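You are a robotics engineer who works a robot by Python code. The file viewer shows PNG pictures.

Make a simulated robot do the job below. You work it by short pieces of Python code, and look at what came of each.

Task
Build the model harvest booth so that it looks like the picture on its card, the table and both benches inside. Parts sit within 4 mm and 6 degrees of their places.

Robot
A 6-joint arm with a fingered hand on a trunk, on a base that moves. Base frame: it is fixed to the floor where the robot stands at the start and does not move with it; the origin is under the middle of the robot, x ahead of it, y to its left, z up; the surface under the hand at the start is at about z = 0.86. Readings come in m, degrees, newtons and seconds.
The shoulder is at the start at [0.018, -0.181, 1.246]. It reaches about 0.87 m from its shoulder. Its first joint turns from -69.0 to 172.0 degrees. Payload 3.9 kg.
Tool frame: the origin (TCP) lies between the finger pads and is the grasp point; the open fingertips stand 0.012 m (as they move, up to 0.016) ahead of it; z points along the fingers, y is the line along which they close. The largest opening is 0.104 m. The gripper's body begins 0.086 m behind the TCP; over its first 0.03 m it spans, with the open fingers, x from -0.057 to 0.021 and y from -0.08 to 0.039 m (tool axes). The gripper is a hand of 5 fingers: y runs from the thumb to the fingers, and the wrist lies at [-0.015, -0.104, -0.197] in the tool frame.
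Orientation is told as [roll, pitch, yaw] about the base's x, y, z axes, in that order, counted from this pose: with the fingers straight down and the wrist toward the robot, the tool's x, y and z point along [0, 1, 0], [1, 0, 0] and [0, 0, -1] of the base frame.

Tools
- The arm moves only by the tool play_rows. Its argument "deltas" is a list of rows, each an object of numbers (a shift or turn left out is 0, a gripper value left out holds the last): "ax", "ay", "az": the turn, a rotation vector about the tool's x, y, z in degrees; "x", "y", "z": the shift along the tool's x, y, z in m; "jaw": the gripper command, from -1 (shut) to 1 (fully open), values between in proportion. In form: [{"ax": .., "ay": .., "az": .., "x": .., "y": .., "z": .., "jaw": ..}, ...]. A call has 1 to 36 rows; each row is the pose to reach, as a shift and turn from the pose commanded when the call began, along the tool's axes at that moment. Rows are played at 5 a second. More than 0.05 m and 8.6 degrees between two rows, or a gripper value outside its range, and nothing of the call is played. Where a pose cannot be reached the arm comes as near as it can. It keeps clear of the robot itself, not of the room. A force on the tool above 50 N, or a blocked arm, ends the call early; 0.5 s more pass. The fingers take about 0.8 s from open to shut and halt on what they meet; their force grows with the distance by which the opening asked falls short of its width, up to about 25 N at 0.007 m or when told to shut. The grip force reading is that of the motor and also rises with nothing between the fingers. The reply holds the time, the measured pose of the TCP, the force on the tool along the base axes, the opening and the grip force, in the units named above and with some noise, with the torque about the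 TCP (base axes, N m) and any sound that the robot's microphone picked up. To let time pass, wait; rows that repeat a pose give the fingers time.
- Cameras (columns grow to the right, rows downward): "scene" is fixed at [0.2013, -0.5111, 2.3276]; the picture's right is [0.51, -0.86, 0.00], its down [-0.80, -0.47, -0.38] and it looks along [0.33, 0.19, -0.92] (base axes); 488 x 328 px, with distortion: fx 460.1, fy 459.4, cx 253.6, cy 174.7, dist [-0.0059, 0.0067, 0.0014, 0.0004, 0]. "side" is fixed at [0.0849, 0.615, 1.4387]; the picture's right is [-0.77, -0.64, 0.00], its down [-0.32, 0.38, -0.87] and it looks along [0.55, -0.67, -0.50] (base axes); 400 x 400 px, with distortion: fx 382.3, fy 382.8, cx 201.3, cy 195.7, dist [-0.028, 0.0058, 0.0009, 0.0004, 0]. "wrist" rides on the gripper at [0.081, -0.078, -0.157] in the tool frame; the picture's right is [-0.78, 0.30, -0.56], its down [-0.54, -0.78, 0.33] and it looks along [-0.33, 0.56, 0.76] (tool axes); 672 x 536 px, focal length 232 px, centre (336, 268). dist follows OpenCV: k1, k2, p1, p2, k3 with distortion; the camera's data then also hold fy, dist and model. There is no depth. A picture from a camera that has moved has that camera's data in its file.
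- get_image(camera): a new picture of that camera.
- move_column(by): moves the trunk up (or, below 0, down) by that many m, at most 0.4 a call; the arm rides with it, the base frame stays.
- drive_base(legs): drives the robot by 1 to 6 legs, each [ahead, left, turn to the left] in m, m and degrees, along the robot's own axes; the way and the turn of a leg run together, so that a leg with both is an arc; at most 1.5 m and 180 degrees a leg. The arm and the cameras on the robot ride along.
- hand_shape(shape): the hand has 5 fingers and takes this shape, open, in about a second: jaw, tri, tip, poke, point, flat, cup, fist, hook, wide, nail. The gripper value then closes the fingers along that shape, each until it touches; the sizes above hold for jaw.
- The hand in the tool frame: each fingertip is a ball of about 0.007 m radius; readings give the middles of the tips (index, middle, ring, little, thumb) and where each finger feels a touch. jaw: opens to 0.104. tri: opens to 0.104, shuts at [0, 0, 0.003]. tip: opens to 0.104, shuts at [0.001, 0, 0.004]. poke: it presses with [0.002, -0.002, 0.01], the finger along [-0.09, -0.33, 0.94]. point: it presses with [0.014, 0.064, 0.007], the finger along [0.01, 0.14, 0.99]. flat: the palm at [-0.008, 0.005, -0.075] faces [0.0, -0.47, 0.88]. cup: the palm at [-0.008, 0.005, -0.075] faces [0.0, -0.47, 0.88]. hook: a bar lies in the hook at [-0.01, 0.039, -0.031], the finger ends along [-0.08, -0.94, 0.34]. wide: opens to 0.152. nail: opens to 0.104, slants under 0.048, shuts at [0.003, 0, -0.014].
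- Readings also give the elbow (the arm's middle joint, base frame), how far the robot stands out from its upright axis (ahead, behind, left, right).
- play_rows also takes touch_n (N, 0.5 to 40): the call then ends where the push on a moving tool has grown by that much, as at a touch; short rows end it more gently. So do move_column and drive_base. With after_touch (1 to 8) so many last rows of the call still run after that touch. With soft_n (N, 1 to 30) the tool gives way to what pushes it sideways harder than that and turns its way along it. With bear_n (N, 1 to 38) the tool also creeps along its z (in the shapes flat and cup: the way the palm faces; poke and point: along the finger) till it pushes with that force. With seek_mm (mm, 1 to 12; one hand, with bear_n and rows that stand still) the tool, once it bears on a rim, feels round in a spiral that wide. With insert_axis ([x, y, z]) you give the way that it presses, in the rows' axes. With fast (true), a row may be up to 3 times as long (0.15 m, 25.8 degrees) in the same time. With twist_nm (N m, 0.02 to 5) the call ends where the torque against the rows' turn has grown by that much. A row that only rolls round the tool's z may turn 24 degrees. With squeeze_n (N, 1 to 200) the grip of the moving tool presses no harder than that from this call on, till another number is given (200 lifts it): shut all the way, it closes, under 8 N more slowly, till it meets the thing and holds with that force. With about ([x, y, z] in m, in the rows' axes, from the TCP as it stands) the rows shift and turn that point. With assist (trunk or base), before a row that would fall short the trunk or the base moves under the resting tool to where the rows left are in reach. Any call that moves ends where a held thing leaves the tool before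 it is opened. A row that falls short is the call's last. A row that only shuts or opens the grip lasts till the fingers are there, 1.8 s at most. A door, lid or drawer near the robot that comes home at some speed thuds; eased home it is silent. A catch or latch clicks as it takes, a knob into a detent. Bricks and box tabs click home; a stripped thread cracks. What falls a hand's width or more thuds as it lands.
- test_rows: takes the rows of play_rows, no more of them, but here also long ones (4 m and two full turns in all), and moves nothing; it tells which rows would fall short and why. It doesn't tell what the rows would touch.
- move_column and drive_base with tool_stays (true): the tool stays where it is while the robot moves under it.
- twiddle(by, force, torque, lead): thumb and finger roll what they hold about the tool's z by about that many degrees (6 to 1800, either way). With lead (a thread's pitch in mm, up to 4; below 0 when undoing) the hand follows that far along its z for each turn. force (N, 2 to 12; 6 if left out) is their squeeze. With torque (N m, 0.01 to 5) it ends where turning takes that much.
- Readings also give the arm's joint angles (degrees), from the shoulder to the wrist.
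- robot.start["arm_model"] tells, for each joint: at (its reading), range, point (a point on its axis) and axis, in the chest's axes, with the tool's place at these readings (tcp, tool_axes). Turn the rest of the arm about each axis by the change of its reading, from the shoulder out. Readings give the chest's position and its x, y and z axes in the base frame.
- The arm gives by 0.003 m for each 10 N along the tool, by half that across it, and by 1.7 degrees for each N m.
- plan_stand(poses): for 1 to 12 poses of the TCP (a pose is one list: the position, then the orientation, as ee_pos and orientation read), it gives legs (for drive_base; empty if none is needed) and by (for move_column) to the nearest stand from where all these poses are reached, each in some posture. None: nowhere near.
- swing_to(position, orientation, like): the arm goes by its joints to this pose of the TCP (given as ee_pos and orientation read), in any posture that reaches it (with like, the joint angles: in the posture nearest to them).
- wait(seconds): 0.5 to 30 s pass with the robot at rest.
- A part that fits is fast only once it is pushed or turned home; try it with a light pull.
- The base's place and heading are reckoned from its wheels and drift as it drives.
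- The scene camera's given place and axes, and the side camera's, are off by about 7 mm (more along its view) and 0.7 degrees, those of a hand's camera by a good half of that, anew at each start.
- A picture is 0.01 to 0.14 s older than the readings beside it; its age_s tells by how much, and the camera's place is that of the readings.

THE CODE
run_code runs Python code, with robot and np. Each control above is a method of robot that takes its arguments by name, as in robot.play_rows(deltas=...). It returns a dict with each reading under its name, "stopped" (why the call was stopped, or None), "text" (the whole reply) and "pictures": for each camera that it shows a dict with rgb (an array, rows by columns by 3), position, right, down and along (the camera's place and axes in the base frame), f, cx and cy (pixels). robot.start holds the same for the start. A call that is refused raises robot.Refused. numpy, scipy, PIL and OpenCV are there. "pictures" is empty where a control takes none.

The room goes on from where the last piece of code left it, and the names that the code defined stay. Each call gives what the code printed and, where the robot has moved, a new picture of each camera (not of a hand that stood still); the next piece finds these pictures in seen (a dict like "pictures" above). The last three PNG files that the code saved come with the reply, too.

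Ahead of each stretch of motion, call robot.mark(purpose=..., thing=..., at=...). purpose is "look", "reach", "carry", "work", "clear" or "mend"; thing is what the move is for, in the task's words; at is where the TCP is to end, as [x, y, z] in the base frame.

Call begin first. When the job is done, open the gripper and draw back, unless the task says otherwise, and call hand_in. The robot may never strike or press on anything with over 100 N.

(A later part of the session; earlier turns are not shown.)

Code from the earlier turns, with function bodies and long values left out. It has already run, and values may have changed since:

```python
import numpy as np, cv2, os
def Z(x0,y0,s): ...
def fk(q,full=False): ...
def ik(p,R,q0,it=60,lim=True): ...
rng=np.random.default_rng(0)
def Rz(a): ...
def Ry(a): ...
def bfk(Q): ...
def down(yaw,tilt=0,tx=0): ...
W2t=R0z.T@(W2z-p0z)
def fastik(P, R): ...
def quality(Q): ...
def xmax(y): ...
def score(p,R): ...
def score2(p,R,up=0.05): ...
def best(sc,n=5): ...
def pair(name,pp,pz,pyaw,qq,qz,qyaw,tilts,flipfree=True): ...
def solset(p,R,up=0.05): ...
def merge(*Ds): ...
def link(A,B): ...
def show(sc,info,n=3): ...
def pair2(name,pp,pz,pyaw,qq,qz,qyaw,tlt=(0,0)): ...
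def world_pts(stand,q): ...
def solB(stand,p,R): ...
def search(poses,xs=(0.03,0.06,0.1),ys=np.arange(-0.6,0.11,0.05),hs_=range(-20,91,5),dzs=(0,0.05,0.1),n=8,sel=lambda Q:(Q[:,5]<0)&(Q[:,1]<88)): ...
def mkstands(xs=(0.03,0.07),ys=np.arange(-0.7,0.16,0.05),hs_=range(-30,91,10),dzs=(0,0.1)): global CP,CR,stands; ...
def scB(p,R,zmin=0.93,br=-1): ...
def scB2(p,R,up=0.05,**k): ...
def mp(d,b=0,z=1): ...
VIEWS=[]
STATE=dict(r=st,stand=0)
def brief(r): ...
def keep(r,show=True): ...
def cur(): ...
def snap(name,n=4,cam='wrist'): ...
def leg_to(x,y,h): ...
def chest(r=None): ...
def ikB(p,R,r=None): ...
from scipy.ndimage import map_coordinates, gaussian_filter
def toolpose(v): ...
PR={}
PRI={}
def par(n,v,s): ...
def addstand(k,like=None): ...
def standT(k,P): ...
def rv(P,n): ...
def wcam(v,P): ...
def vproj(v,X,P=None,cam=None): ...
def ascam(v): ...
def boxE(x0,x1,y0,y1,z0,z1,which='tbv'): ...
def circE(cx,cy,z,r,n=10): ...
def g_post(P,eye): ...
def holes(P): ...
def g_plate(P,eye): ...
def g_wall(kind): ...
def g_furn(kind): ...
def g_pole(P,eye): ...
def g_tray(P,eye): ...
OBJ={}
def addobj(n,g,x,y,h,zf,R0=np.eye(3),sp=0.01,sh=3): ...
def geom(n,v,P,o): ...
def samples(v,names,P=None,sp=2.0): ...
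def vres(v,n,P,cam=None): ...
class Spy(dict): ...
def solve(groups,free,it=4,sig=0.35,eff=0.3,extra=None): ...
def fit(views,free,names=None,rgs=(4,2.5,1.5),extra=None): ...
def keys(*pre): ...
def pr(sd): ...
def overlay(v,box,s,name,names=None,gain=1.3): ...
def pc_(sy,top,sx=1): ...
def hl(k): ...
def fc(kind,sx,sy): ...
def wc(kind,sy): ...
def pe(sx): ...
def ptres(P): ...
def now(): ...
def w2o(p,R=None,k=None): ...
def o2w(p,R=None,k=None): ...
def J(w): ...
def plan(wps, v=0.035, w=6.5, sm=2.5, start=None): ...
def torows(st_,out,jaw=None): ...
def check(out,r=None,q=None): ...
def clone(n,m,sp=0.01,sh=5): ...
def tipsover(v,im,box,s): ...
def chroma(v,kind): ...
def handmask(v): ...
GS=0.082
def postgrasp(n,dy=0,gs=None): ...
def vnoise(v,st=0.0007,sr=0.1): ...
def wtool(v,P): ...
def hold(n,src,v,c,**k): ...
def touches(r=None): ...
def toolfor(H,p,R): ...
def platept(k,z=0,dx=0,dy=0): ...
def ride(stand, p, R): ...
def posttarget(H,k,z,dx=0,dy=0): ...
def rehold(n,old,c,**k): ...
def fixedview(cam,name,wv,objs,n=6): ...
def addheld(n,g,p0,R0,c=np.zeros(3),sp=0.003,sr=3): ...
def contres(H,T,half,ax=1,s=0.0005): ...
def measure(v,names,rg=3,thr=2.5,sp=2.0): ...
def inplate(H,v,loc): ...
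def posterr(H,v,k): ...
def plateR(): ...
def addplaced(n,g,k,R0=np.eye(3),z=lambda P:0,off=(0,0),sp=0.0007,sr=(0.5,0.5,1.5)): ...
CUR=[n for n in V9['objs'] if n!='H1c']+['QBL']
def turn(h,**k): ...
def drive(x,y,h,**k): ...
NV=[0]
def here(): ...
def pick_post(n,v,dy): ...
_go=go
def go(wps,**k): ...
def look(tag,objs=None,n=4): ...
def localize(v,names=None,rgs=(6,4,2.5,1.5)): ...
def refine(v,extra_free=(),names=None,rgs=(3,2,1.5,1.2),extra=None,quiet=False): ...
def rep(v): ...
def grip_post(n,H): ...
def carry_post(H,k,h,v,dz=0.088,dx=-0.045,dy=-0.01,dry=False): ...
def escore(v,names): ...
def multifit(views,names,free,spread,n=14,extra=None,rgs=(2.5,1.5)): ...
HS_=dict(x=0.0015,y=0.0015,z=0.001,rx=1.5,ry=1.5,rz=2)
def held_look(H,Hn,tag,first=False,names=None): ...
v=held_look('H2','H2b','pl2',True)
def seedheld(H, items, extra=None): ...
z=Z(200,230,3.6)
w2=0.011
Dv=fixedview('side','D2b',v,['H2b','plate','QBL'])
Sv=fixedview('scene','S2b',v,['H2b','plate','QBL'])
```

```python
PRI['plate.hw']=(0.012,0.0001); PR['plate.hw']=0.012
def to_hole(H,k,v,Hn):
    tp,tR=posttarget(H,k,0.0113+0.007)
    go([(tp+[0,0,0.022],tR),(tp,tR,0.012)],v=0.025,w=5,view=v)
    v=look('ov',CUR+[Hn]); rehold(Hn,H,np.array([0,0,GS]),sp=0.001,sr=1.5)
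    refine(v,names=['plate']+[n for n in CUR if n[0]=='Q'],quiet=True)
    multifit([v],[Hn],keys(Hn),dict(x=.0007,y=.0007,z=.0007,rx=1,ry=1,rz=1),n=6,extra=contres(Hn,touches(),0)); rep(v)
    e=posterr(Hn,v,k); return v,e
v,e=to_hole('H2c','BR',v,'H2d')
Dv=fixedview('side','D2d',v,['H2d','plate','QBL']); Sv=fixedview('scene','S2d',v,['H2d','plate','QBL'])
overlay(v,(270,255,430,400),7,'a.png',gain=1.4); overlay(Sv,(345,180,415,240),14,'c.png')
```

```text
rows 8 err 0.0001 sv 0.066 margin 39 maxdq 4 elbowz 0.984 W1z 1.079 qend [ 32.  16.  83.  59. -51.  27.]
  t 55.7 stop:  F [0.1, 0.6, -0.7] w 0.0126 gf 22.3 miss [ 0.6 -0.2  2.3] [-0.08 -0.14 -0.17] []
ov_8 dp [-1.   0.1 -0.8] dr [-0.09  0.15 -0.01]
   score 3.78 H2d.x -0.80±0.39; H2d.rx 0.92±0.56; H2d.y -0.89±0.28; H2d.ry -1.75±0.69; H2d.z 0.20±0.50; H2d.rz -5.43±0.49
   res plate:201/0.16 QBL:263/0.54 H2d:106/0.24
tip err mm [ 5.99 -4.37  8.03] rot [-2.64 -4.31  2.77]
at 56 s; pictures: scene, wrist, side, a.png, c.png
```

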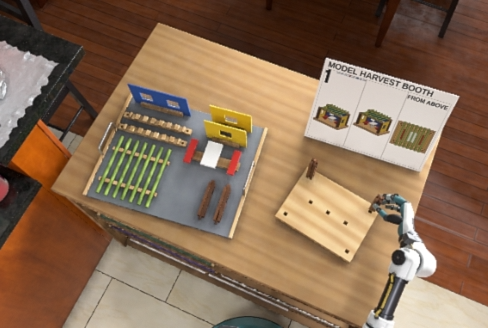

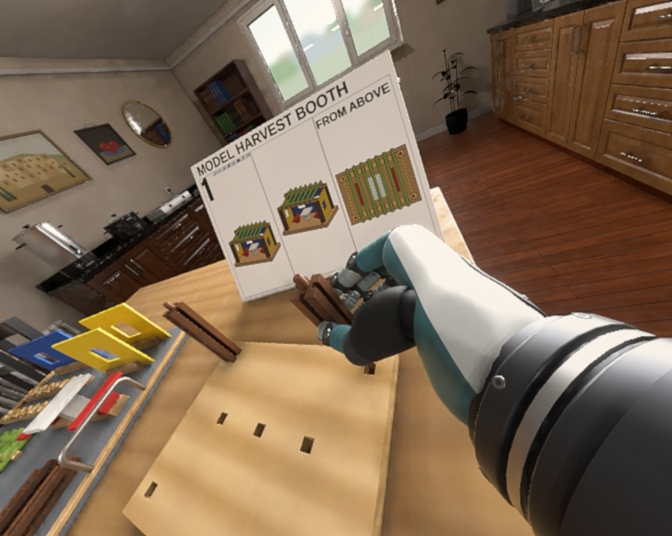

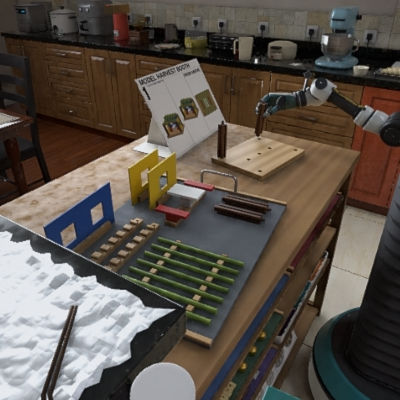

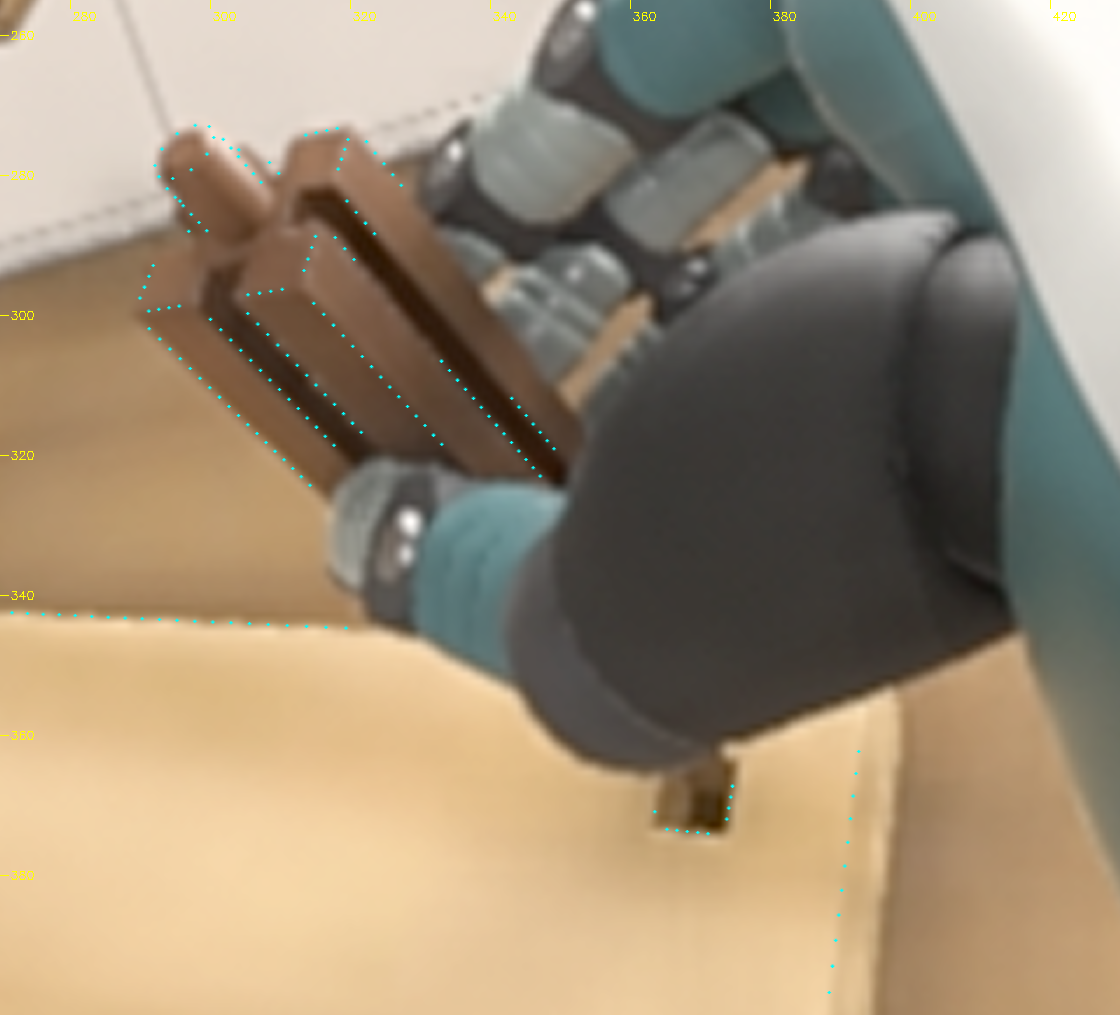

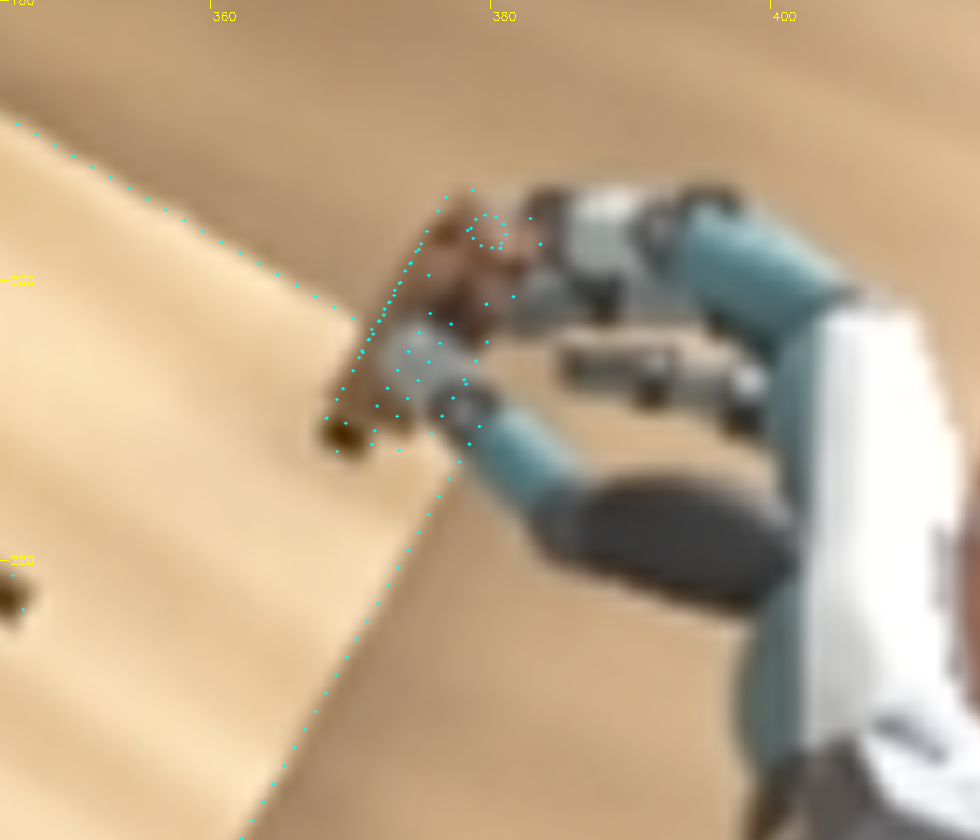

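```python
print(touches(),STATE['r']['fingertips'])
def hidehand(u,v):
    # mask the fingers and the hand's body in a fixed camera
    p,R=wtool(v,PR); T=np.array(v['read']['fingertips']); polys=[]; o=wcam(u,PR)[0]
    a=np.linspace(0,6.28,10); cir=np.c_[np.cos(a),np.sin(a)]
    def cap(A,B,r):
        U=vproj(u,np.array([p+R@A,p+R@B])); k=r*u['f']/np.linalg.norm(p-o)
        polys.append(cv2.convexHull(np.r_[U[0]+k*cir,U[1]+k*cir].astype(np.float32)).reshape(-1,2).round().tolist())
    for i in range(4): cap(T[i],T[i]*[1,.5,0]+[0,0.03,-0.025],0.008); cap(T[i]*[1,.5,0]+[0,0.03,-0.025],np.array([T[i][0],0.025,-0.07]),0.01)
    cap(T[4],np.array([0,-0.04,-0.06]),0.009); cap(np.array([0,-0.04,-0.06]),np.array([0,-0.035,-0.1]),0.016)
    for x in (0,-0.035): cap(np.array([x,0.02,-0.075]),np.array([x,-0.06,-0.14]),0.024)
    cap(np.array([-0.015,-0.06,-0.14]),np.array([-0.015,-0.104,-0.197]),0.05)
    u['hide']=polys
def fixedviews(v,H,statics):
    out=[]
    for cam in ('side','scene'):
        NV[0]+=1; u=fixedview(cam,cam+str(NV[0]),v,[H]+statics); hidehand(u,v); u['wt']=0.5; out.append(u)
    return out
hidehand(Dv,v); hidehand(Sv,v); Dv['wt']=Sv['wt']=0.5
for k in keys('H2d'): PRI[k]=(PRI[k][0],PRI[k][1]*3)
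sd=fit([v,Dv,Sv],keys('H2d'),names=['H2d'],rgs=(1.5,1.2,1.2),extra=contres('H2d',touches(),0)); pr(sd); posterr('H2d',v,'BR'); rep(v);rep(Dv);rep(Sv)
overlay(Dv,(235,85,295,150),14,'b.png',gain=1.7)
v,e=to_hole_corr=None,None
```

```text
[[0.006, 0.0087, 0.0027], [-0.0121, 0.0087, 0.0029], [-0.027, 0.009, 0.0076], None, [-0.0018, -0.0133, 0.0009]] [[0.0053, 0.0108, 0.0038], [-0.0116, 0.0136, 0.0026], [-0.0268, 0.0101, -0.0007], [-0.0435, 0.0092, -0.0125], [-0.0017, -0.0184, 0.0024]]
H2d.x -0.47±0.38; H2d.rx 1.13±0.54; H2d.y -0.79±0.25; H2d.ry -1.07±0.55; H2d.z 0.23±0.54; H2d.rz -6.12±0.39
tip err mm [ 7.01 -3.21  8.37] rot [-2.07 -4.89  3.35]
   res plate:201/0.16 QBL:263/0.54 H2d:105/0.24
   res H2d:48/0.50
   res H2d:19/0.37
at 56 s; pictures: b.png
```

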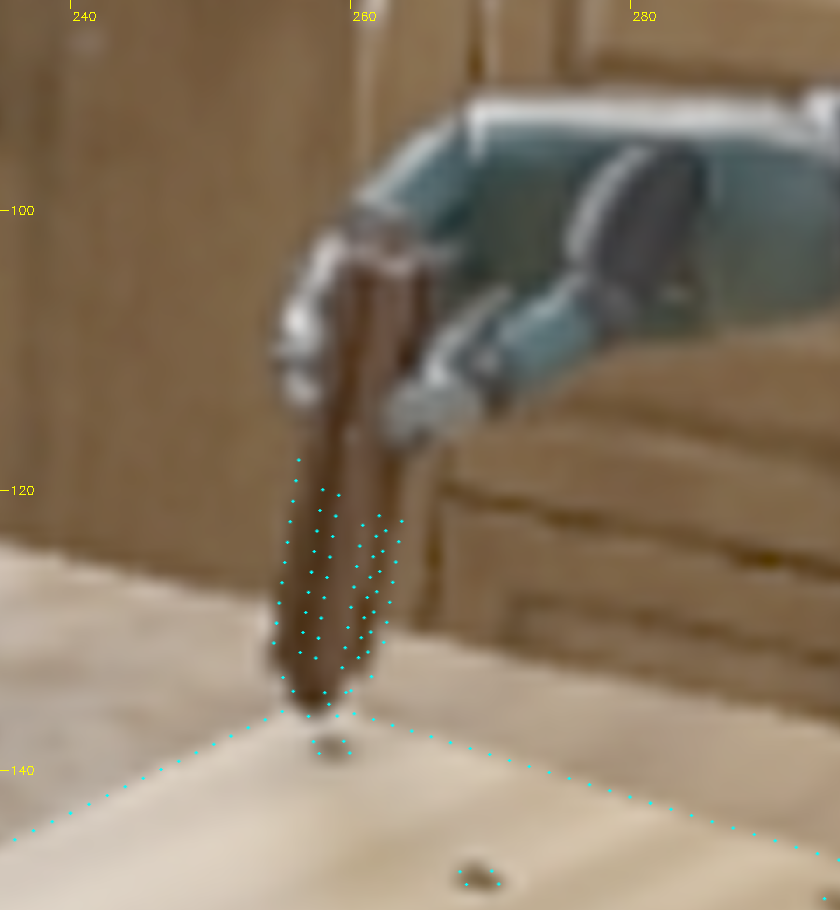

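```python
v=[u for u in VIEWS if u['name']=='ov_8'][0]
def measure_post(H,k,Hn,wide=1):
    v=look('ov',CUR+[Hn]); rehold(Hn,H,np.array([0,0,GS]),sp=0.002,sr=4)
    refine(v,names=['plate']+[n for n in CUR if n[0]=='Q'],quiet=True)
    c=contres(Hn,touches(),0)
    multifit([v],[Hn],keys(Hn),dict(x=.0007,y=.0007,z=.0007,rx=1.5*wide,ry=1.5*wide,rz=2*wide),n=8*wide,extra=c); posterr(Hn,v,k)
    F=fixedviews(v,Hn,['plate']); fit([v]+F,keys(Hn),names=[Hn],rgs=(1.5,1.2),extra=c); rep(v)
    e=posterr(Hn,v,k); print(touches()); overlay(v,(270,255,430,400),7,'a.png',gain=1.4); return v,e
tp,tR=posttarget('H2d','BR',0.0113+0.004)
go([(tp,tR)],v=0.008,w=2.5,sm=1.5,view=v)
v,e=measure_post('H2d','BR','H2e')
```

```text
rows 4 err 0.0000 sv 0.067 margin 38 maxdq 3 elbowz 0.981 W1z 1.078 qend [ 31.  15.  85.  54. -52.  36.]
  t 56.8 stop:  F [0.6, -0.6, -0.7] w 0.0121 gf 22.1 miss [1.1 0.6 0.7] [ 0.15 -0.43  0.28] []
ov_9 dp [-1.3  0.3 -1.7] dr [-0.04  0.1  -0.07]
   score 4.29 H2e.x 1.37±0.45; H2e.rx -0.30±0.56; H2e.y -0.13±0.32; H2e.ry 0.86±0.84; H2e.z -0.21±0.59; H2e.rz -0.23±0.57
tip err mm [0.92 2.82 4.4 ] rot [ 0.94 -0.77  0.07]
   res plate:180/0.17 QBL:274/0.52 H2e:100/0.16
tip err mm [-0.01  1.88  4.28] rot [ 0.49 -0.33  0.04]
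[[0.008, 0.008, 0.0043], [-0.011, 0.0092, 0.0033], [-0.0258, 0.0098, 0.0068], None, [0.0, -0.014, 0.0027]]
at 57 s; pictures: scene, wrist, side, a.png
```

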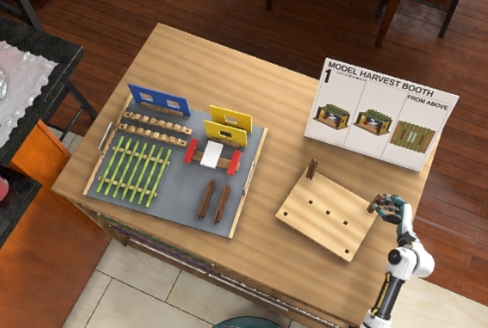

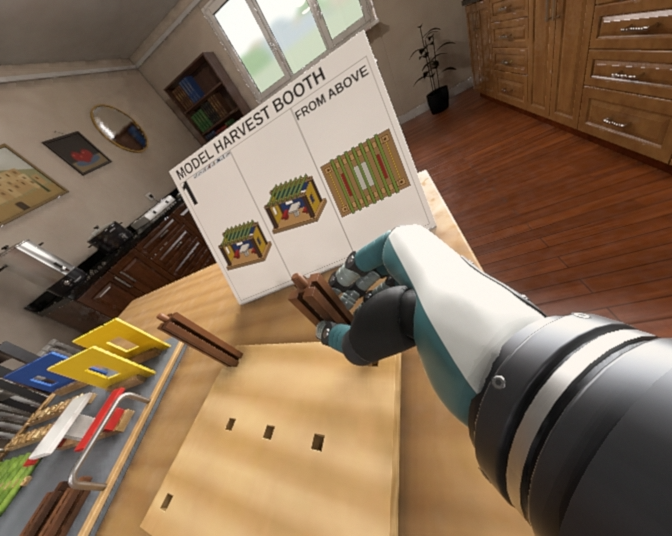

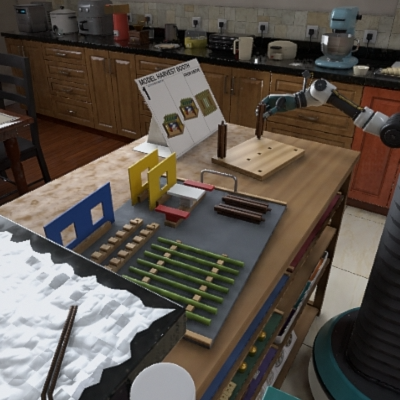

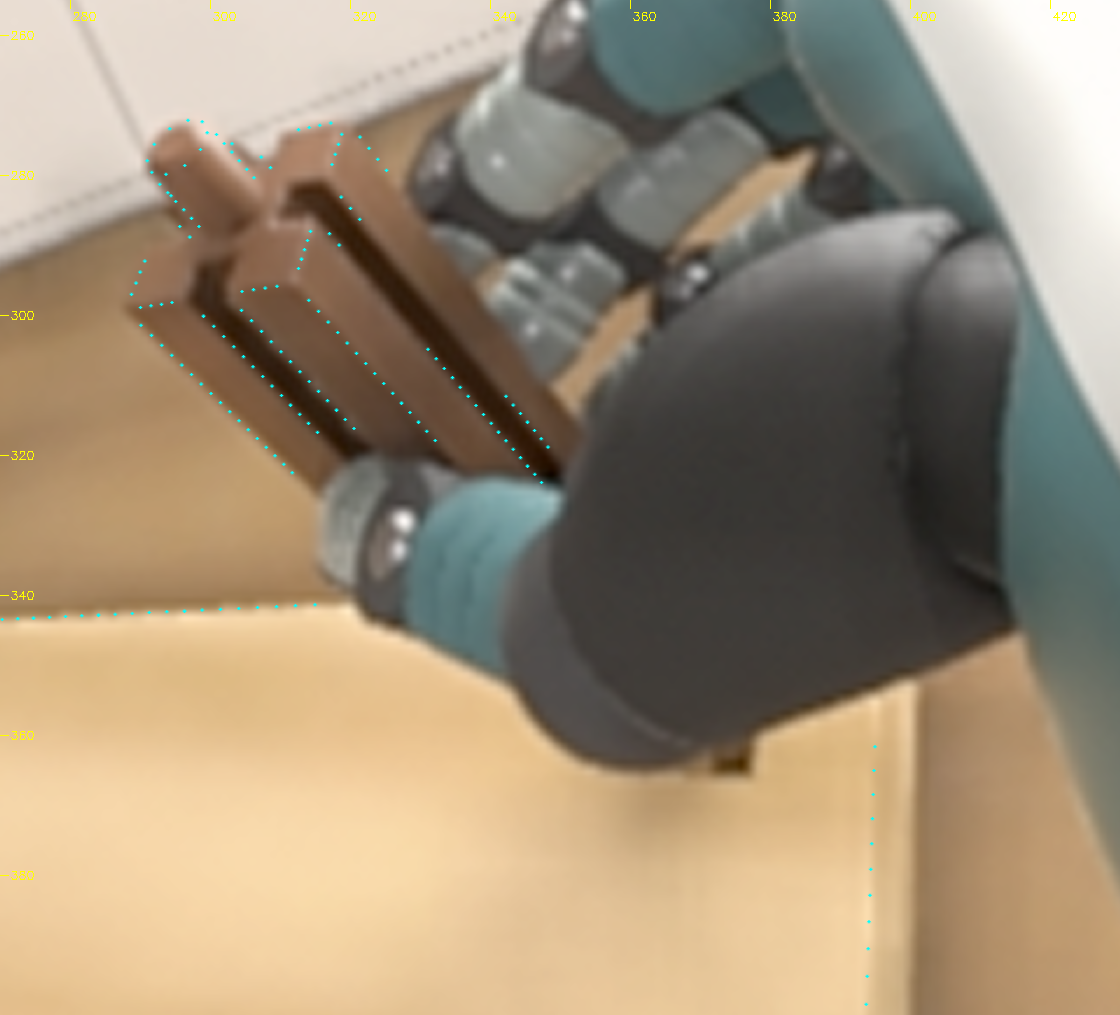

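```python
def insert_post(H,k,v,e,Hn):
    p0,R0=w2o(*wtool(v,PR)); d=plateR()@np.array([-e[0],-e[1],0]); h=e[2]
    r=go([(p0+d+[0,0,-max(h-0.0025,0.001)],R0,0.003),(p0+d+[0,0,-h-0.0113-0.007],R0,0.004)],sm=0.8,view=v,touch_n=4)
    return measure_post(H,k,Hn)
v,e=insert_post('H2e','BR',v,e+[0.0002,0.0002,0],'H2f')
```

```text
rows 7 err 0.0001 sv 0.065 margin 38 maxdq 1 elbowz 0.978 W1z 1.056 qend [ 30.  15.  82.  56. -50.  32.]
  t 58.8 stop: stopped in row 7: the force on the tool changed by as much as was aske F [0.1, -0.4, 1.3] w 0.012 gf 22.3 miss [ 1.5 -1.4  7.1] [ 0.25 -0.16  0.  ] []
ov_12 dp [-1.3  0.1 -1.5] dr [-0.13  0.04 -0.12]
   score 4.20 H2f.x 2.29±0.49; H2f.rx -1.03±0.58; H2f.y 0.02±0.33; H2f.ry 1.49±0.84; H2f.z -0.93±0.60; H2f.rz 0.32±0.57
tip err mm [  0.88   1.27 -10.15] rot [ 2.11 -0.79 -1.09]
   res plate:183/0.19 QBL:301/0.54 H2f:101/0.19
tip err mm [ -0.21   0.06 -10.33] rot [ 1.54 -0.27 -1.13]
[[0.0083, 0.0079, 0.0041], [-0.0106, 0.0092, 0.0029], [-0.0267, 0.0074, 0.0067], None, [0.0009, -0.0144, 0.0034]]
at 59 s; pictures: scene, wrist, side, a.png
```

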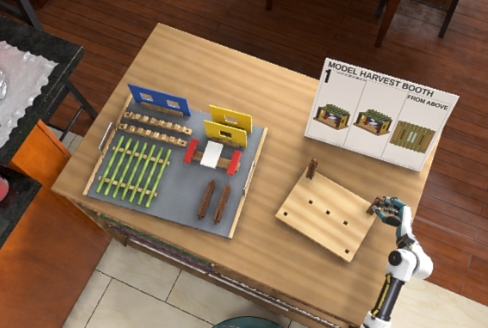

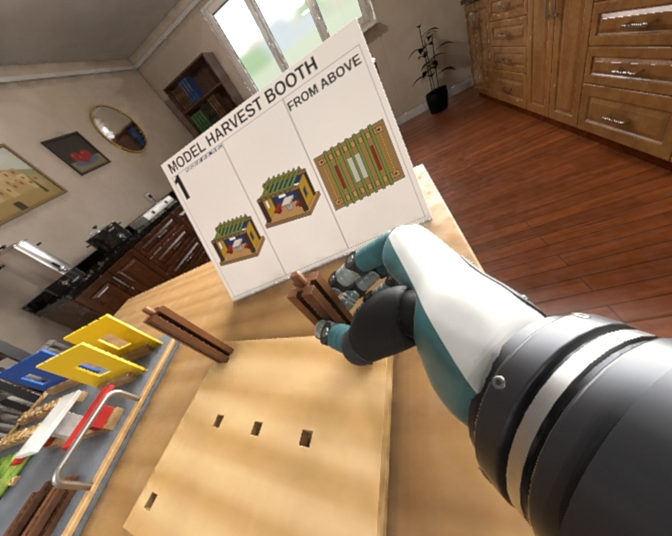

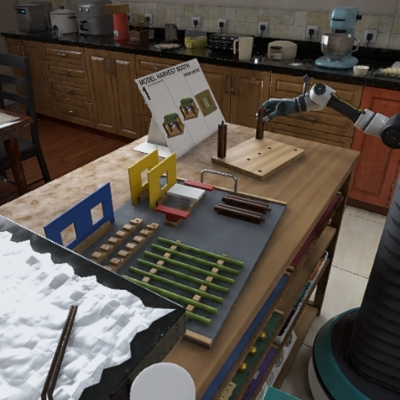

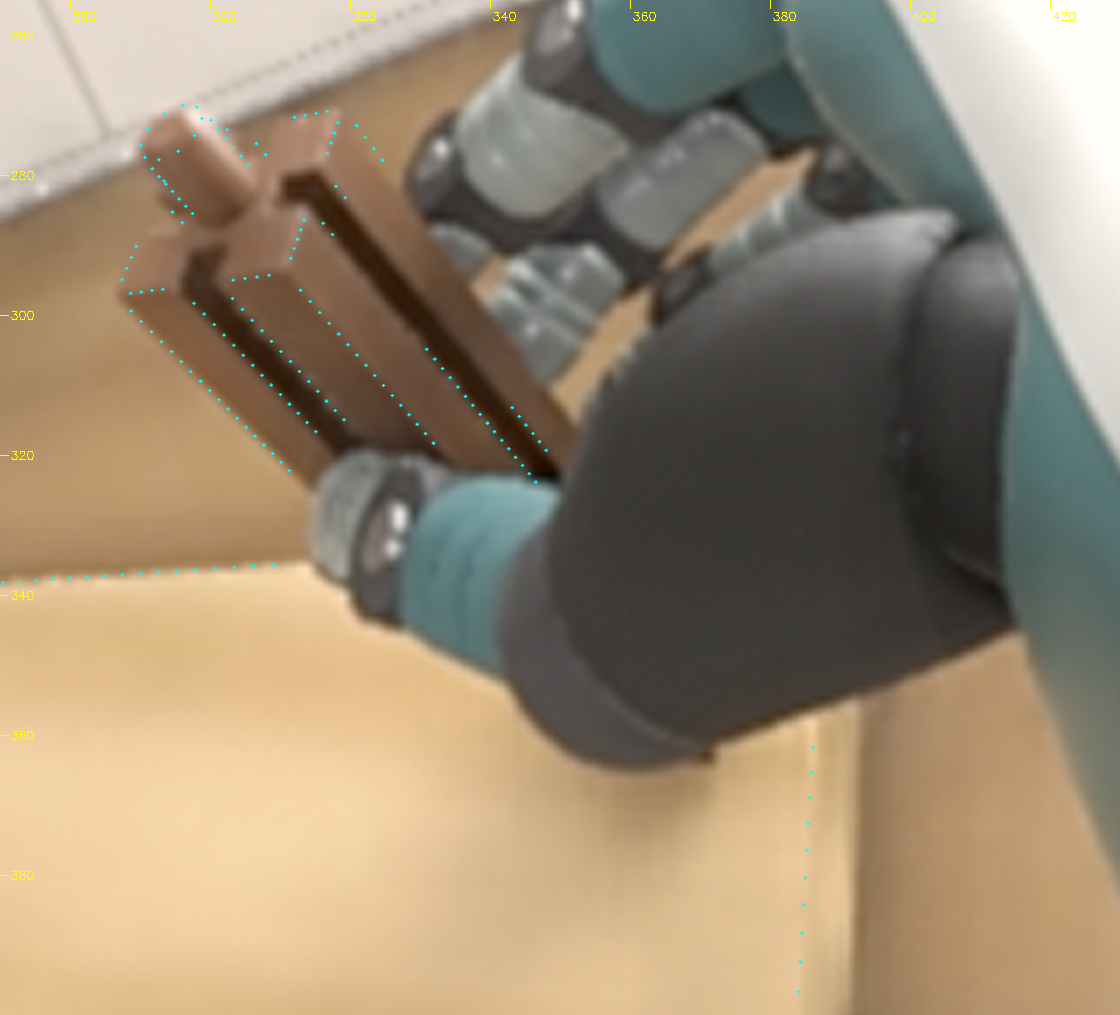

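```python
TILT=-6
def postgrasp(n,dy=0,gs=None):
    p,R=OBJ[n]['pose'](PR); g=p+R@np.array([0,dy,gs or GS]); g[2]=PR['z.tray']+0.015
    return w2o(g,down(PR[n+'.h']+90,TILT))
def release_post(k):
    p0,R0=now(); robot.mark(purpose='clear',thing='post',at=(p0-0.07*R0[:,2]).tolist())
    keep(robot.play_rows(deltas=[dict(jaw=J(0.05))]),False); STATE['pred']=None
    addplaced('Q'+k,g_post,k); CUR.append('Q'+k)
    v=look('rel'); refine(v,names=['plate']+[n for n in CUR[:-1] if n[0]=='Q'],quiet=True)
    multifit([v],['Q'+k],keys('Q'+k),dict(x=.0005,y=.0005,z=.0003,rx=.5,ry=.5,rz=1),n=4); rep(v); return v
v=release_post('BR'); overlay(v,(270,230,470,420),5,'a.png')
g,gR=postgrasp('P3',0.0); stand=(*here(),60)
print(solB(stand,g,gR),solB(stand,g+[-0.01,-0.01,0.15],gR))
cp_,cR_=ride(stand,g+[-0.012,-0.012,0.14],gR); print(cp_)
p0,R0=now(); back=-R0[:,2]
wps=[(p0+0.035*back,R0,0.02),(p0+0.06*back+[-0.015,0,0.02],R0),(cp_,cR_)]
st_,out=plan(wps,w=7); check(out); print(np.array([o[0] for o in out])[::2].round(3).tolist())
```

```text
rel_15 dp [-1.1  1.3 -1.2] dr [-0.04  0.09 -0.05]
   score 4.43 QBR.x 0.15±0.41; QBR.y 0.66±0.43; QBR.z -0.31±0.30; QBR.rx -0.05±0.25; QBR.ry 0.42±0.23; QBR.rz -0.38±0.40
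   res plate:185/0.19 QBL:303/0.52 QBR:191/0.24
(array([ 28.9535,  -0.4536,   0.    ,  94.3537,  20.0986, -89.5244, -39.458 ]), np.float64(0.10047814297351154), np.float64(22.546391092951744)) (array([  41.3711,   -1.1756,    0.    ,  105.953 ,   20.9825, -112.0432,  -30.89  ]), np.float64(0.07871884995363665), np.float64(2.9568016261609387))
[ 0.6683 -0.6153  1.0232]
rows 19 err 0.0001 sv 0.066 margin 4 maxdq 6 elbowz 0.980 W1z 1.065 qend [  40.   -0.  107.   22. -111.  -31.]
[[0.792, -0.624, 0.963], [0.782, -0.65, 0.98], [0.762, -0.669, 1.004], [0.747, -0.662, 1.009], [0.732, -0.653, 1.012], [0.717, -0.645, 1.014], [0.703, -0.636, 1.017], [0.688, -0.627, 1.02], [0.674, -0.619, 1.022], [0.668, -0.615, 1.023]]
at 60 s; pictures: scene, wrist, side, a.png
```

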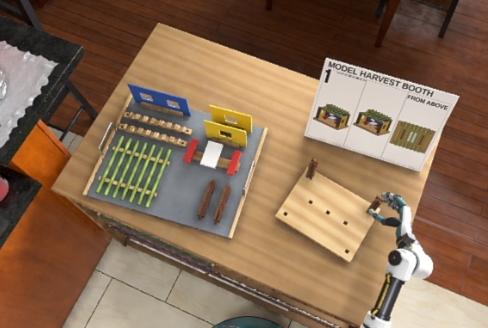

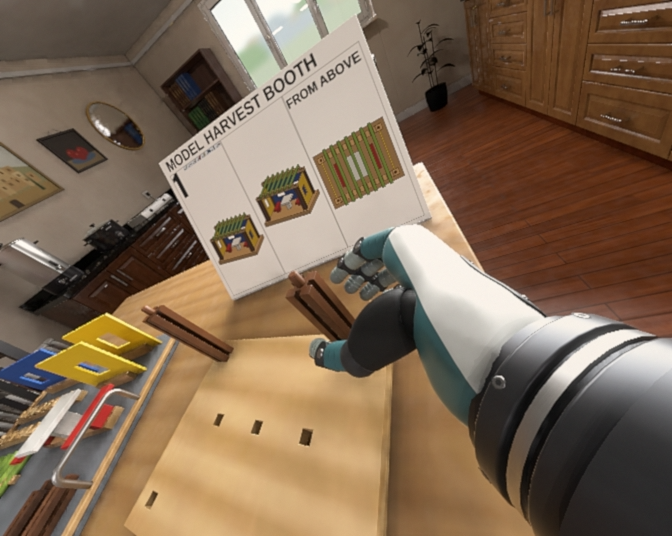

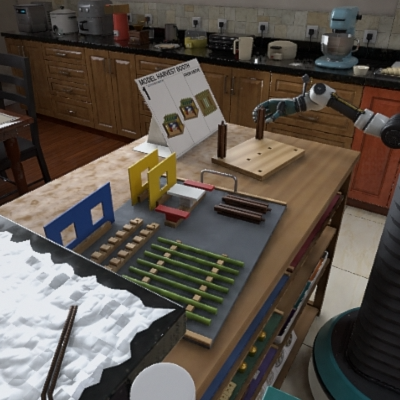

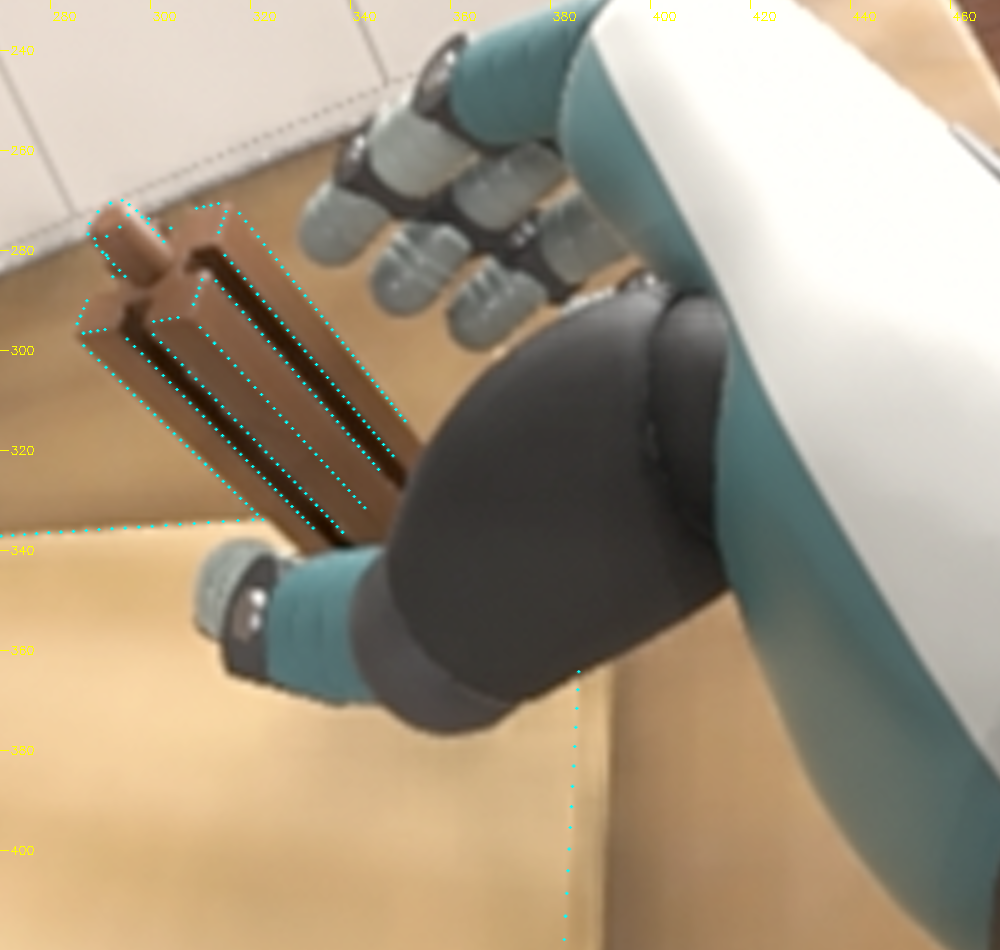

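```python
def handspheres(w):
    t=w/2+0.008; S_=[]
    def cap(a,b,r,n=3): 
        for s_ in np.linspace(0,1,n): S_.append((*(np.array(a)*(1-s_)+np.array(b)*s_),r))
    for x,z in ((0.006,0.004),(-0.011,0.004),(-0.028,0.0),(-0.043,-0.012)):
        pip=(x,0.024+0.6*t,z-0.038); cap((x,t,z),pip,0.008,5); cap(pip,(x,0.028,-0.072),0.01,4)
    mp_=(0,-0.03-0.45*t,-0.05); cap((0,-t,0.003),mp_,0.009,6); cap(mp_,(0,-0.035,-0.1),0.017,4)
    for x in (0,-0.035): cap((x,0.016,-0.08),(x,-0.05,-0.135),0.023,5)
    cap((-0.015,-0.06,-0.14),(-0.015,-0.104,-0.197),0.043,3); cap((0.081,-0.078,-0.157),(0.081,-0.085,-0.17),0.027,2); cap((0.03,-0.08,-0.16),(0.07,-0.08,-0.16),0.015,2)
    return np.array(S_)
EXTRA={'handleR':(np.array([0.675,-0.203,0.868]),Rz(13.8),[(-0.055,0.055,-0.005,0.005,0,0.058)]),
       'handleL':(np.array([0.553,0.30,0.868]),Rz(13.8),[(-0.055,0.055,-0.005,0.005,0,0.058)]),
       'tabletop':(np.array([0.362,0,0.863]),Rz(6.8),[(0,0.8,-0.75,0.38,-0.86,0)]),
       'card':(np.array([0.985,-0.49,0.863]),Rz(10.8)@Ry(29.5),[(0,0.01,-0.215,0.215,0,0.305)])}
def obstacles(skip=()):
    O=dict(EXTRA)
    for n in CUR:
        if n in skip: continue
        p,R=OBJ[n]['pose'](PR); O[n]=(p,R,OBJ[n]['g'](PR,np.array([1.,.5,.3]))[1])
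    return O
def boxpts(H):
    a,B=OBJ[H]['loc'](PR); P_=[]
    for b in OBJ[H]['g'](PR,np.array([1.,.5,.3]))[1]:
        ax=[np.linspace(b[2*i],b[2*i+1],max(2,int((b[2*i+1]-b[2*i])/0.012)+1)) for i in range(3)]
        P_.append(np.stack(np.meshgrid(*ax),-1).reshape(-1,3))
    P_=np.concatenate(P_)@B.T+a; return np.c_[P_,np.zeros(len(P_))]
def clearance(poses,w,H=None,skip=(),stands_=None,n=4,first=0):
    hs__=handspheres(w); hp=boxpts(H) if H else np.zeros((0,4)); O=obstacles(skip); res={}
    q=np.array(STATE['r']['joint angles'],float); cp,cR=chest(); x0,y0,h0=STATE['r']['robot x, y, heading']
    for i,(p,R,*_) in enumerate(poses):
        c_,C_=cp,cR
        if stands_ is not None:
            B=Rz(stands_[i][2]-h0); c_=B@(cp-[x0,y0,0])+[*stands_[i][:2],0]; C_=B@cR
        q,e=ik(C_.T@(p-c_),C_.T@R,q)
        if i<first: continue
        pp,RR,pts,axs=fk(q,True); W1=pp+RR@W2t-0.0625*axs[4]
        arm=np.array([(*(c_+C_@(pts[2]*(1-s_)+W1*s_)),r_) for s_,r_ in zip(np.linspace(0,1,7),(0.06,0.05,0.042,0.04,0.04,0.042,0.048))])
        for tag,Sp in (('hand',np.c_[hs__[:,:3]@R.T+p,hs__[:,3]]),('held',np.c_[hp[:,:3]@R.T+p,hp[:,3]]),('arm',arm)):
            if len(Sp)==0: continue
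            Rs,ts=standT(STATE['stand'],PR); X=Sp[:,:3]@Rs.T+ts
            for m,(a,A,Bx) in O.items():
                Y=(X-a)@A
                for b in Bx:
                    b=np.array(b).reshape(3,2); d=(np.linalg.norm(np.maximum(np.maximum(b[:,0]-Y,Y-b[:,1]),0),axis=1)-Sp[:,3]).min()
                    if d<res.get((tag,m),(9,))[0]: res[tag,m]=(d,i)
    o=sorted(res.items(),key=lambda kv:kv[1][0])[:n]; print('   clear:',', '.join('%s-%s %.0fmm@%d'%(k[0],k[1],d*1e3,i) for k,(d,i) in o)); return o[0][1][0]
def sweep(p,R,stand,w,H=None,**k):
    x0,y0,h0=STATE['r']['robot x, y, heading']; lg=leg_to(*stand); th=np.radians(lg[2]); ps=[];ss=[]
    for s_ in np.linspace(0,1,25):
        a=th*s_; V=np.eye(2)*s_ if abs(th)<1e-4 else np.array([[np.sin(a),-(1-np.cos(a))],[1-np.cos(a),np.sin(a)]])/th
        c=np.array([x0,y0])+Rz(h0)[:2,:2]@V@lg[:2]; B=Rz(np.degrees(a)); ps.append((B@(p-[x0,y0,0])+[*c,0],B@R)); ss.append((*c,h0+np.degrees(a)))
    print('   base gap %.3f'%min((0.362-0.12*s_[1]-s_[0])*0.993-0.288 for s_ in ss),end='')
    return clearance(ps,w,H,stands_=ss,**k)
cp_,cR_=ride(stand,g+[-0.005,-0.005,0.10],gR)
wps=[(p0+0.035*back,R0,0.02),(p0+0.06*back+[-0.015,0,0.02],R0),(cp_,cR_)]
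st_,out=plan(wps,w=7.5); check(out); clearance(out,0.05,first=2); sweep(cp_,cR_,stand,0.036)
```

```text
rows 18 err 0.0001 sv 0.066 margin 10 maxdq 7 elbowz 0.980 W1z 1.065 qend [  37.    0.  103.   21. -105.  -33.]
   clear: hand-QBR 17mm@8, hand-plate 75mm@2, hand-tabletop 76mm@2, arm-tabletop 88mm@16
   base gap 0.032   clear: hand-QBR 43mm@1, hand-handleR 46mm@17, hand-QBL 66mm@9, arm-tabletop 69mm@16
at 60 s; pictures: none, as the robot has not moved
```

```python
wps[1]=(p0+0.07*back+[-0.022,0,0.02],R0)
r=go(wps,w=7.5,jaw=[(0,J(0.05)),(2.1,J(0.05)),(2.4,J(0.036))])
robot.mark(purpose='reach',thing='third post',at=g.tolist())
r=turn(60.5); v=look('pre3'); localize(v,[m for m in CUR if m[0] in 'PTL' or m in('tray','B1','B2')])
def pick_post(n,v,dy):
    g,gR=postgrasp(n,dy)
    go([(g+[0,0,0.055],gR),(g+[0,0,0.029],gR,0.02)],view=v)
    v=look('hov'); refine(v,names=[m for m in CUR if m[0] in 'PT' or m in('tray','B1','B2')],rgs=(4,3,2,1.5))
    assert np.median(np.abs(vres(v,n,PR)))<0.5
    r=go([(g+[0,0,0.022],gR,0.005),(g,gR,0.005)],sm=1,view=v,touch_n=3)
    print(touches()); assert r['stopped'] is None
    return r
def grip_post(n,H):
    r=keep(robot.play_rows(deltas=[dict(jaw=-1)],squeeze_n=22),False); T=touches(); print('grip',r['gripper_width'],r['grasp_force'],r['ft_force'],T)
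    assert T[0] is not None and T[4] is not None
    CUR.remove(n); v=look('grip'); refine(v,names=[m for m in CUR if m[0] in 'PT' or m in('tray','B1','B2')],rgs=(5,3,2,1.5),quiet=True)
    hold(H,n,v,np.array([0,0,GS])); PR[H+'.rz']=2; v['objs'].append(H)
    multifit([v],[H],keys(H),HS_,extra=contres(H,T,0)); rep(v); return v
r=pick_post('P3',v,0.001)
v=grip_post('P3','H3'); overlay(v,(260,240,430,430),6,'a.png',gain=1.6)
```

```text
rows 18 err 0.0001 sv 0.066 margin 10 maxdq 7 elbowz 0.980 W1z 1.065 qend [  37.    0.  103.   21. -105.  -33.]
  t 64.2 stop:  F [-0.7, -0.2, -0.4] w 0.0349 gf 0.1 miss [-0.1  1.5 -0.1] [ 0.13 -0.1  -0.13] []
stopped: None | clock=66.9 ee_pos=[0.525, -0.1273, 0.9837] orient=[-5.9, -0.1, 103.3] ft_for=[0.2, 0.8, 0.6] torque=[-0.01, 0.0, 0.03] grippe=0.0349 grasp_=0.0 joint=[36.6, -0.6, 0.0, 103.6, 20.5, -105.0, -33.1] robot=[0.1034, -0.5294, 60.4]
st5.x -0.43±1.05; st5.y 10.50±1.03; st5.h 1.05±0.10; v_pre3_16.z 0.22±0.19
   res P3:280/0.55 P4:392/0.29 TB:58/0.19 B2:96/0.44 tray:260/0.28
rows 5 err 0.0000 sv 0.087 margin 12 maxdq 4 elbowz 0.969 W1z 1.127 qend [ 30.   2.  98.  22. -94. -36.]
  t 68.1 stop:  F [-0.6, -0.1, 0.3] w 0.0349 gf 0.1 miss [ 2.7 -0.3  1.4] [ 0.02  0.33 -0.09] []
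hov_17 dp [-2.1  0.5 -0.9] dr [ 0.03 -0.07  0.13]
   res P3:201/0.16 P4:473/0.37 B2:110/0.41 tray:274/0.31
rows 7 err 0.0000 sv 0.096 margin 21 maxdq 1 elbowz 0.963 W1z 1.099 qend [ 28.   2.  96.  22. -90. -38.]
  t 70.0 stop:  F [-1.1, 0.0, 0.5] w 0.0349 gf 0.1 miss [ 1.5 -1.2 -0. ] [-0.19 -0.31  0.09] []
[None, None, None, None, None]
grip 0.0119 21.2 [0.1, -0.6, 3.2] [[0.008, 0.0085, 0.0052], [-0.0101, 0.0067, 0.0028], [-0.0269, 0.006, 0.0009], None, [0.0007, -0.0137, 0.0025]]
grip_18 dp [-0.9  2.1  0.7] dr [-0.03 -0.03 -0.  ]
   score 3.21 H3.x -0.28±0.25; H3.rx 0.63±0.51; H3.y -0.99±0.30; H3.ry -0.32±0.33; H3.z 0.54±0.61; H3.rz 6.59±0.20
   res P4:485/0.29 B2:87/0.50 tray:263/0.31 H3:153/0.16
at 72 s; pictures: scene, wrist, side, a.png
```

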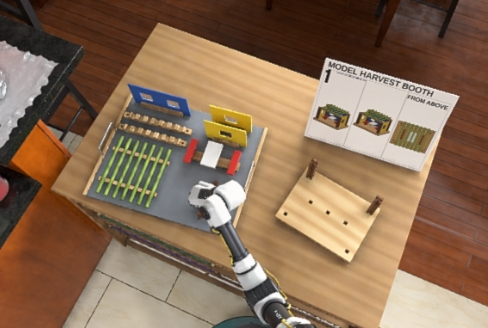

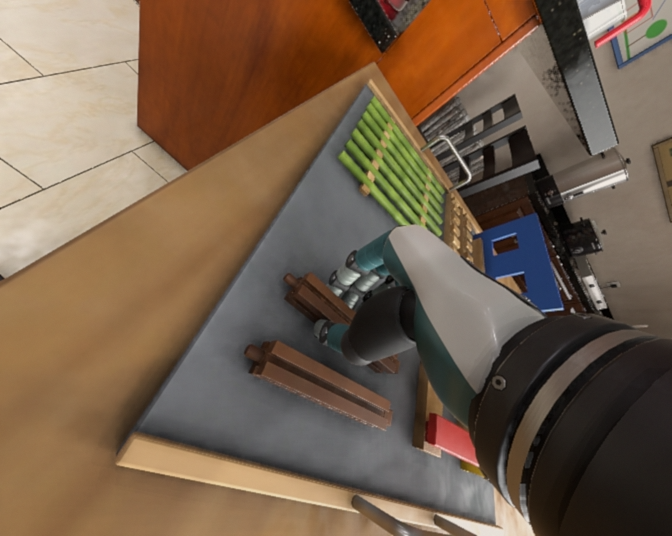

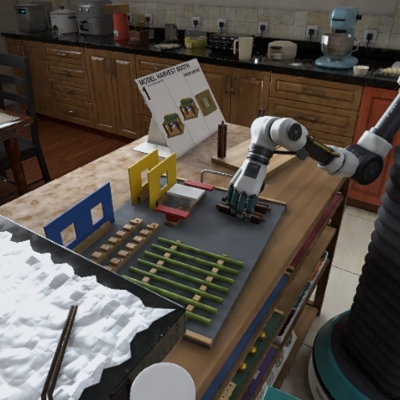

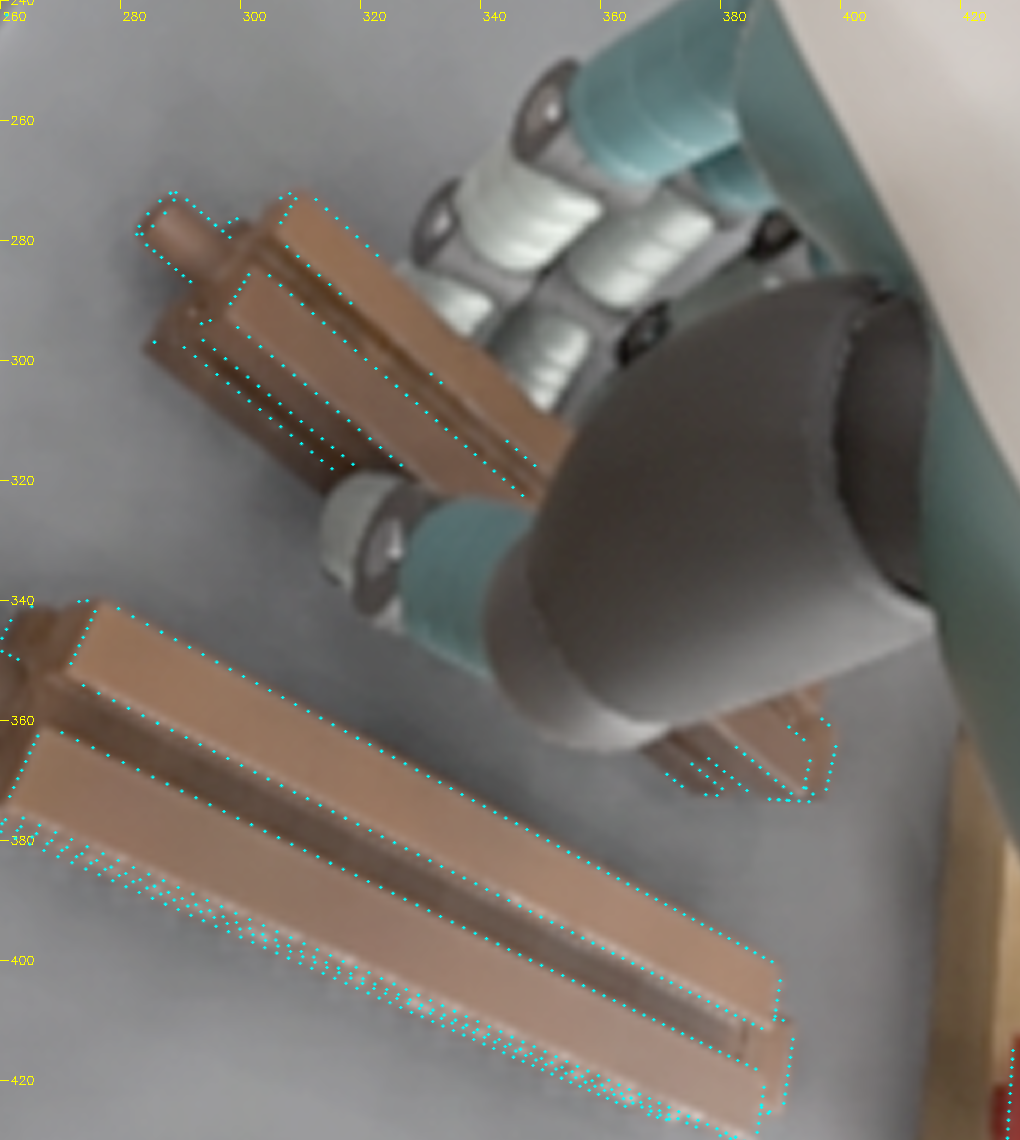

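```python
def carry_post(H,k,h,v,dz=0.088,dx=-0.02,dy=0.0,thing='post'):
    stand=(*here(),h); pp,RR=posttarget(H,k,dz,dx,dy); cp_,cR_=ride(stand,pp,RR); p0,R0=now()
    print(solB(stand,*posttarget(H,k,0)))
    wps=[(p0+[-0.002,0,0.014],R0,0.014),(p0+[-0.012,0,0.07],R0),(cp_,cR_)]
    st_,out=plan(wps,w=7); a=clearance(out,0.02,H,first=3); b=sweep(cp_,cR_,stand,0.02,H); assert min(a,b)>0.012
    robot.mark(purpose='carry',thing=thing,at=posttarget(H,k,0)[0].tolist())
    r=go(wps,w=7); assert r['stopped'] is None and touches()[4] is not None
    return turn(h)
def held_look(H,Hn,tag):
    v=look(tag,CUR+[Hn]); rehold(Hn,H,np.array([0,0,GS]),sp=0.002,sr=5)
    localize(v,[n for n in CUR if n[0] in 'QPT' or n in('plate','B1','B2','tray')])
    multifit([v],[Hn],keys(Hn),dict(x=.001,y=.001,z=.001,rx=2,ry=3,rz=3),n=20,extra=contres(Hn,touches(),0)); return v
r=carry_post('H3','FL',24,v,thing='third post')
v=held_look('H3','H3b','pl3'); overlay(v,(200,230,480,536),3.6,'b.png',gain=1.4); posterr('H3b',v,'FL')
```

```text
(array([  3.7858,  -1.7475,   0.    , 109.4018,  50.3339, -33.7287,  33.6724]), np.float64(0.055718990864025375), np.float64(21.25245137814267))
   clear: arm-tabletop 27mm@13, held-P4 41mm@3, held-TB 42mm@3, hand-P4 48mm@3
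   base gap 0.032   clear: held-handleR 59mm@15, held-P4 65mm@10, held-plate 77mm@22, hand-handleR 85mm@13
rows 21 err 0.0001 sv 0.074 margin 16 maxdq 7 elbowz 0.920 W1z 1.077 qend [  5.  -6. 123.  35. -46.  48.]
  t 76.3 stop:  F [-0.3, 0.2, 0.3] w 0.012 gf 22.2 miss [ 4.1  0.3 -3.2] [-1.31 -3.34  2.1 ] ["out of reach, approached as far as the arm can: row 20 (row 20: the arm would meet the robot's body; short by 0.004 m and 3.0 degrees)"]
stopped: None | clock=78.3 ee_pos=[0.6277, -0.3862, 1.045] orient=[80.8, -8.7, -1.3] ft_for=[-0.2, 0.0, -0.1] torque=[0.0, 0.03, -0.01] grippe=0.0123 grasp_=22.5 joint=[6.6, -4.0, 0.0, 122.7, 36.6, -48.0, 45.5] robot=[0.1024, -0.5272, 23.7]
    touch: [[0.0072, 0.0093, 0.0042], [-0.011, 0.008, 0.004], [-0.0265, 0.0071, -0.0005], -, [-0.0009, -0.0138, 0.002]]
st6.x -3.14±1.02; st6.y 9.30±1.01; st6.h 0.81±0.10; v_pl3_19.z 0.10±0.10
   res P4:348/0.20 plate:95/0.09 TB:66/0.30 B1:37/0.30 B2:42/0.48 tray:217/0.35 QBR:18/0.26
   score 4.46 H3b.x -0.33±0.28; H3b.rx 1.84±0.42; H3b.y -0.49±0.27; H3b.ry -0.24±0.28; H3b.z -1.30±0.62; H3b.rz -4.11±0.16
tip err mm [ -8.97 -14.12  73.18] rot [-3.63 -5.88  3.85]
at 78 s; pictures: scene, wrist, side, b.png
```

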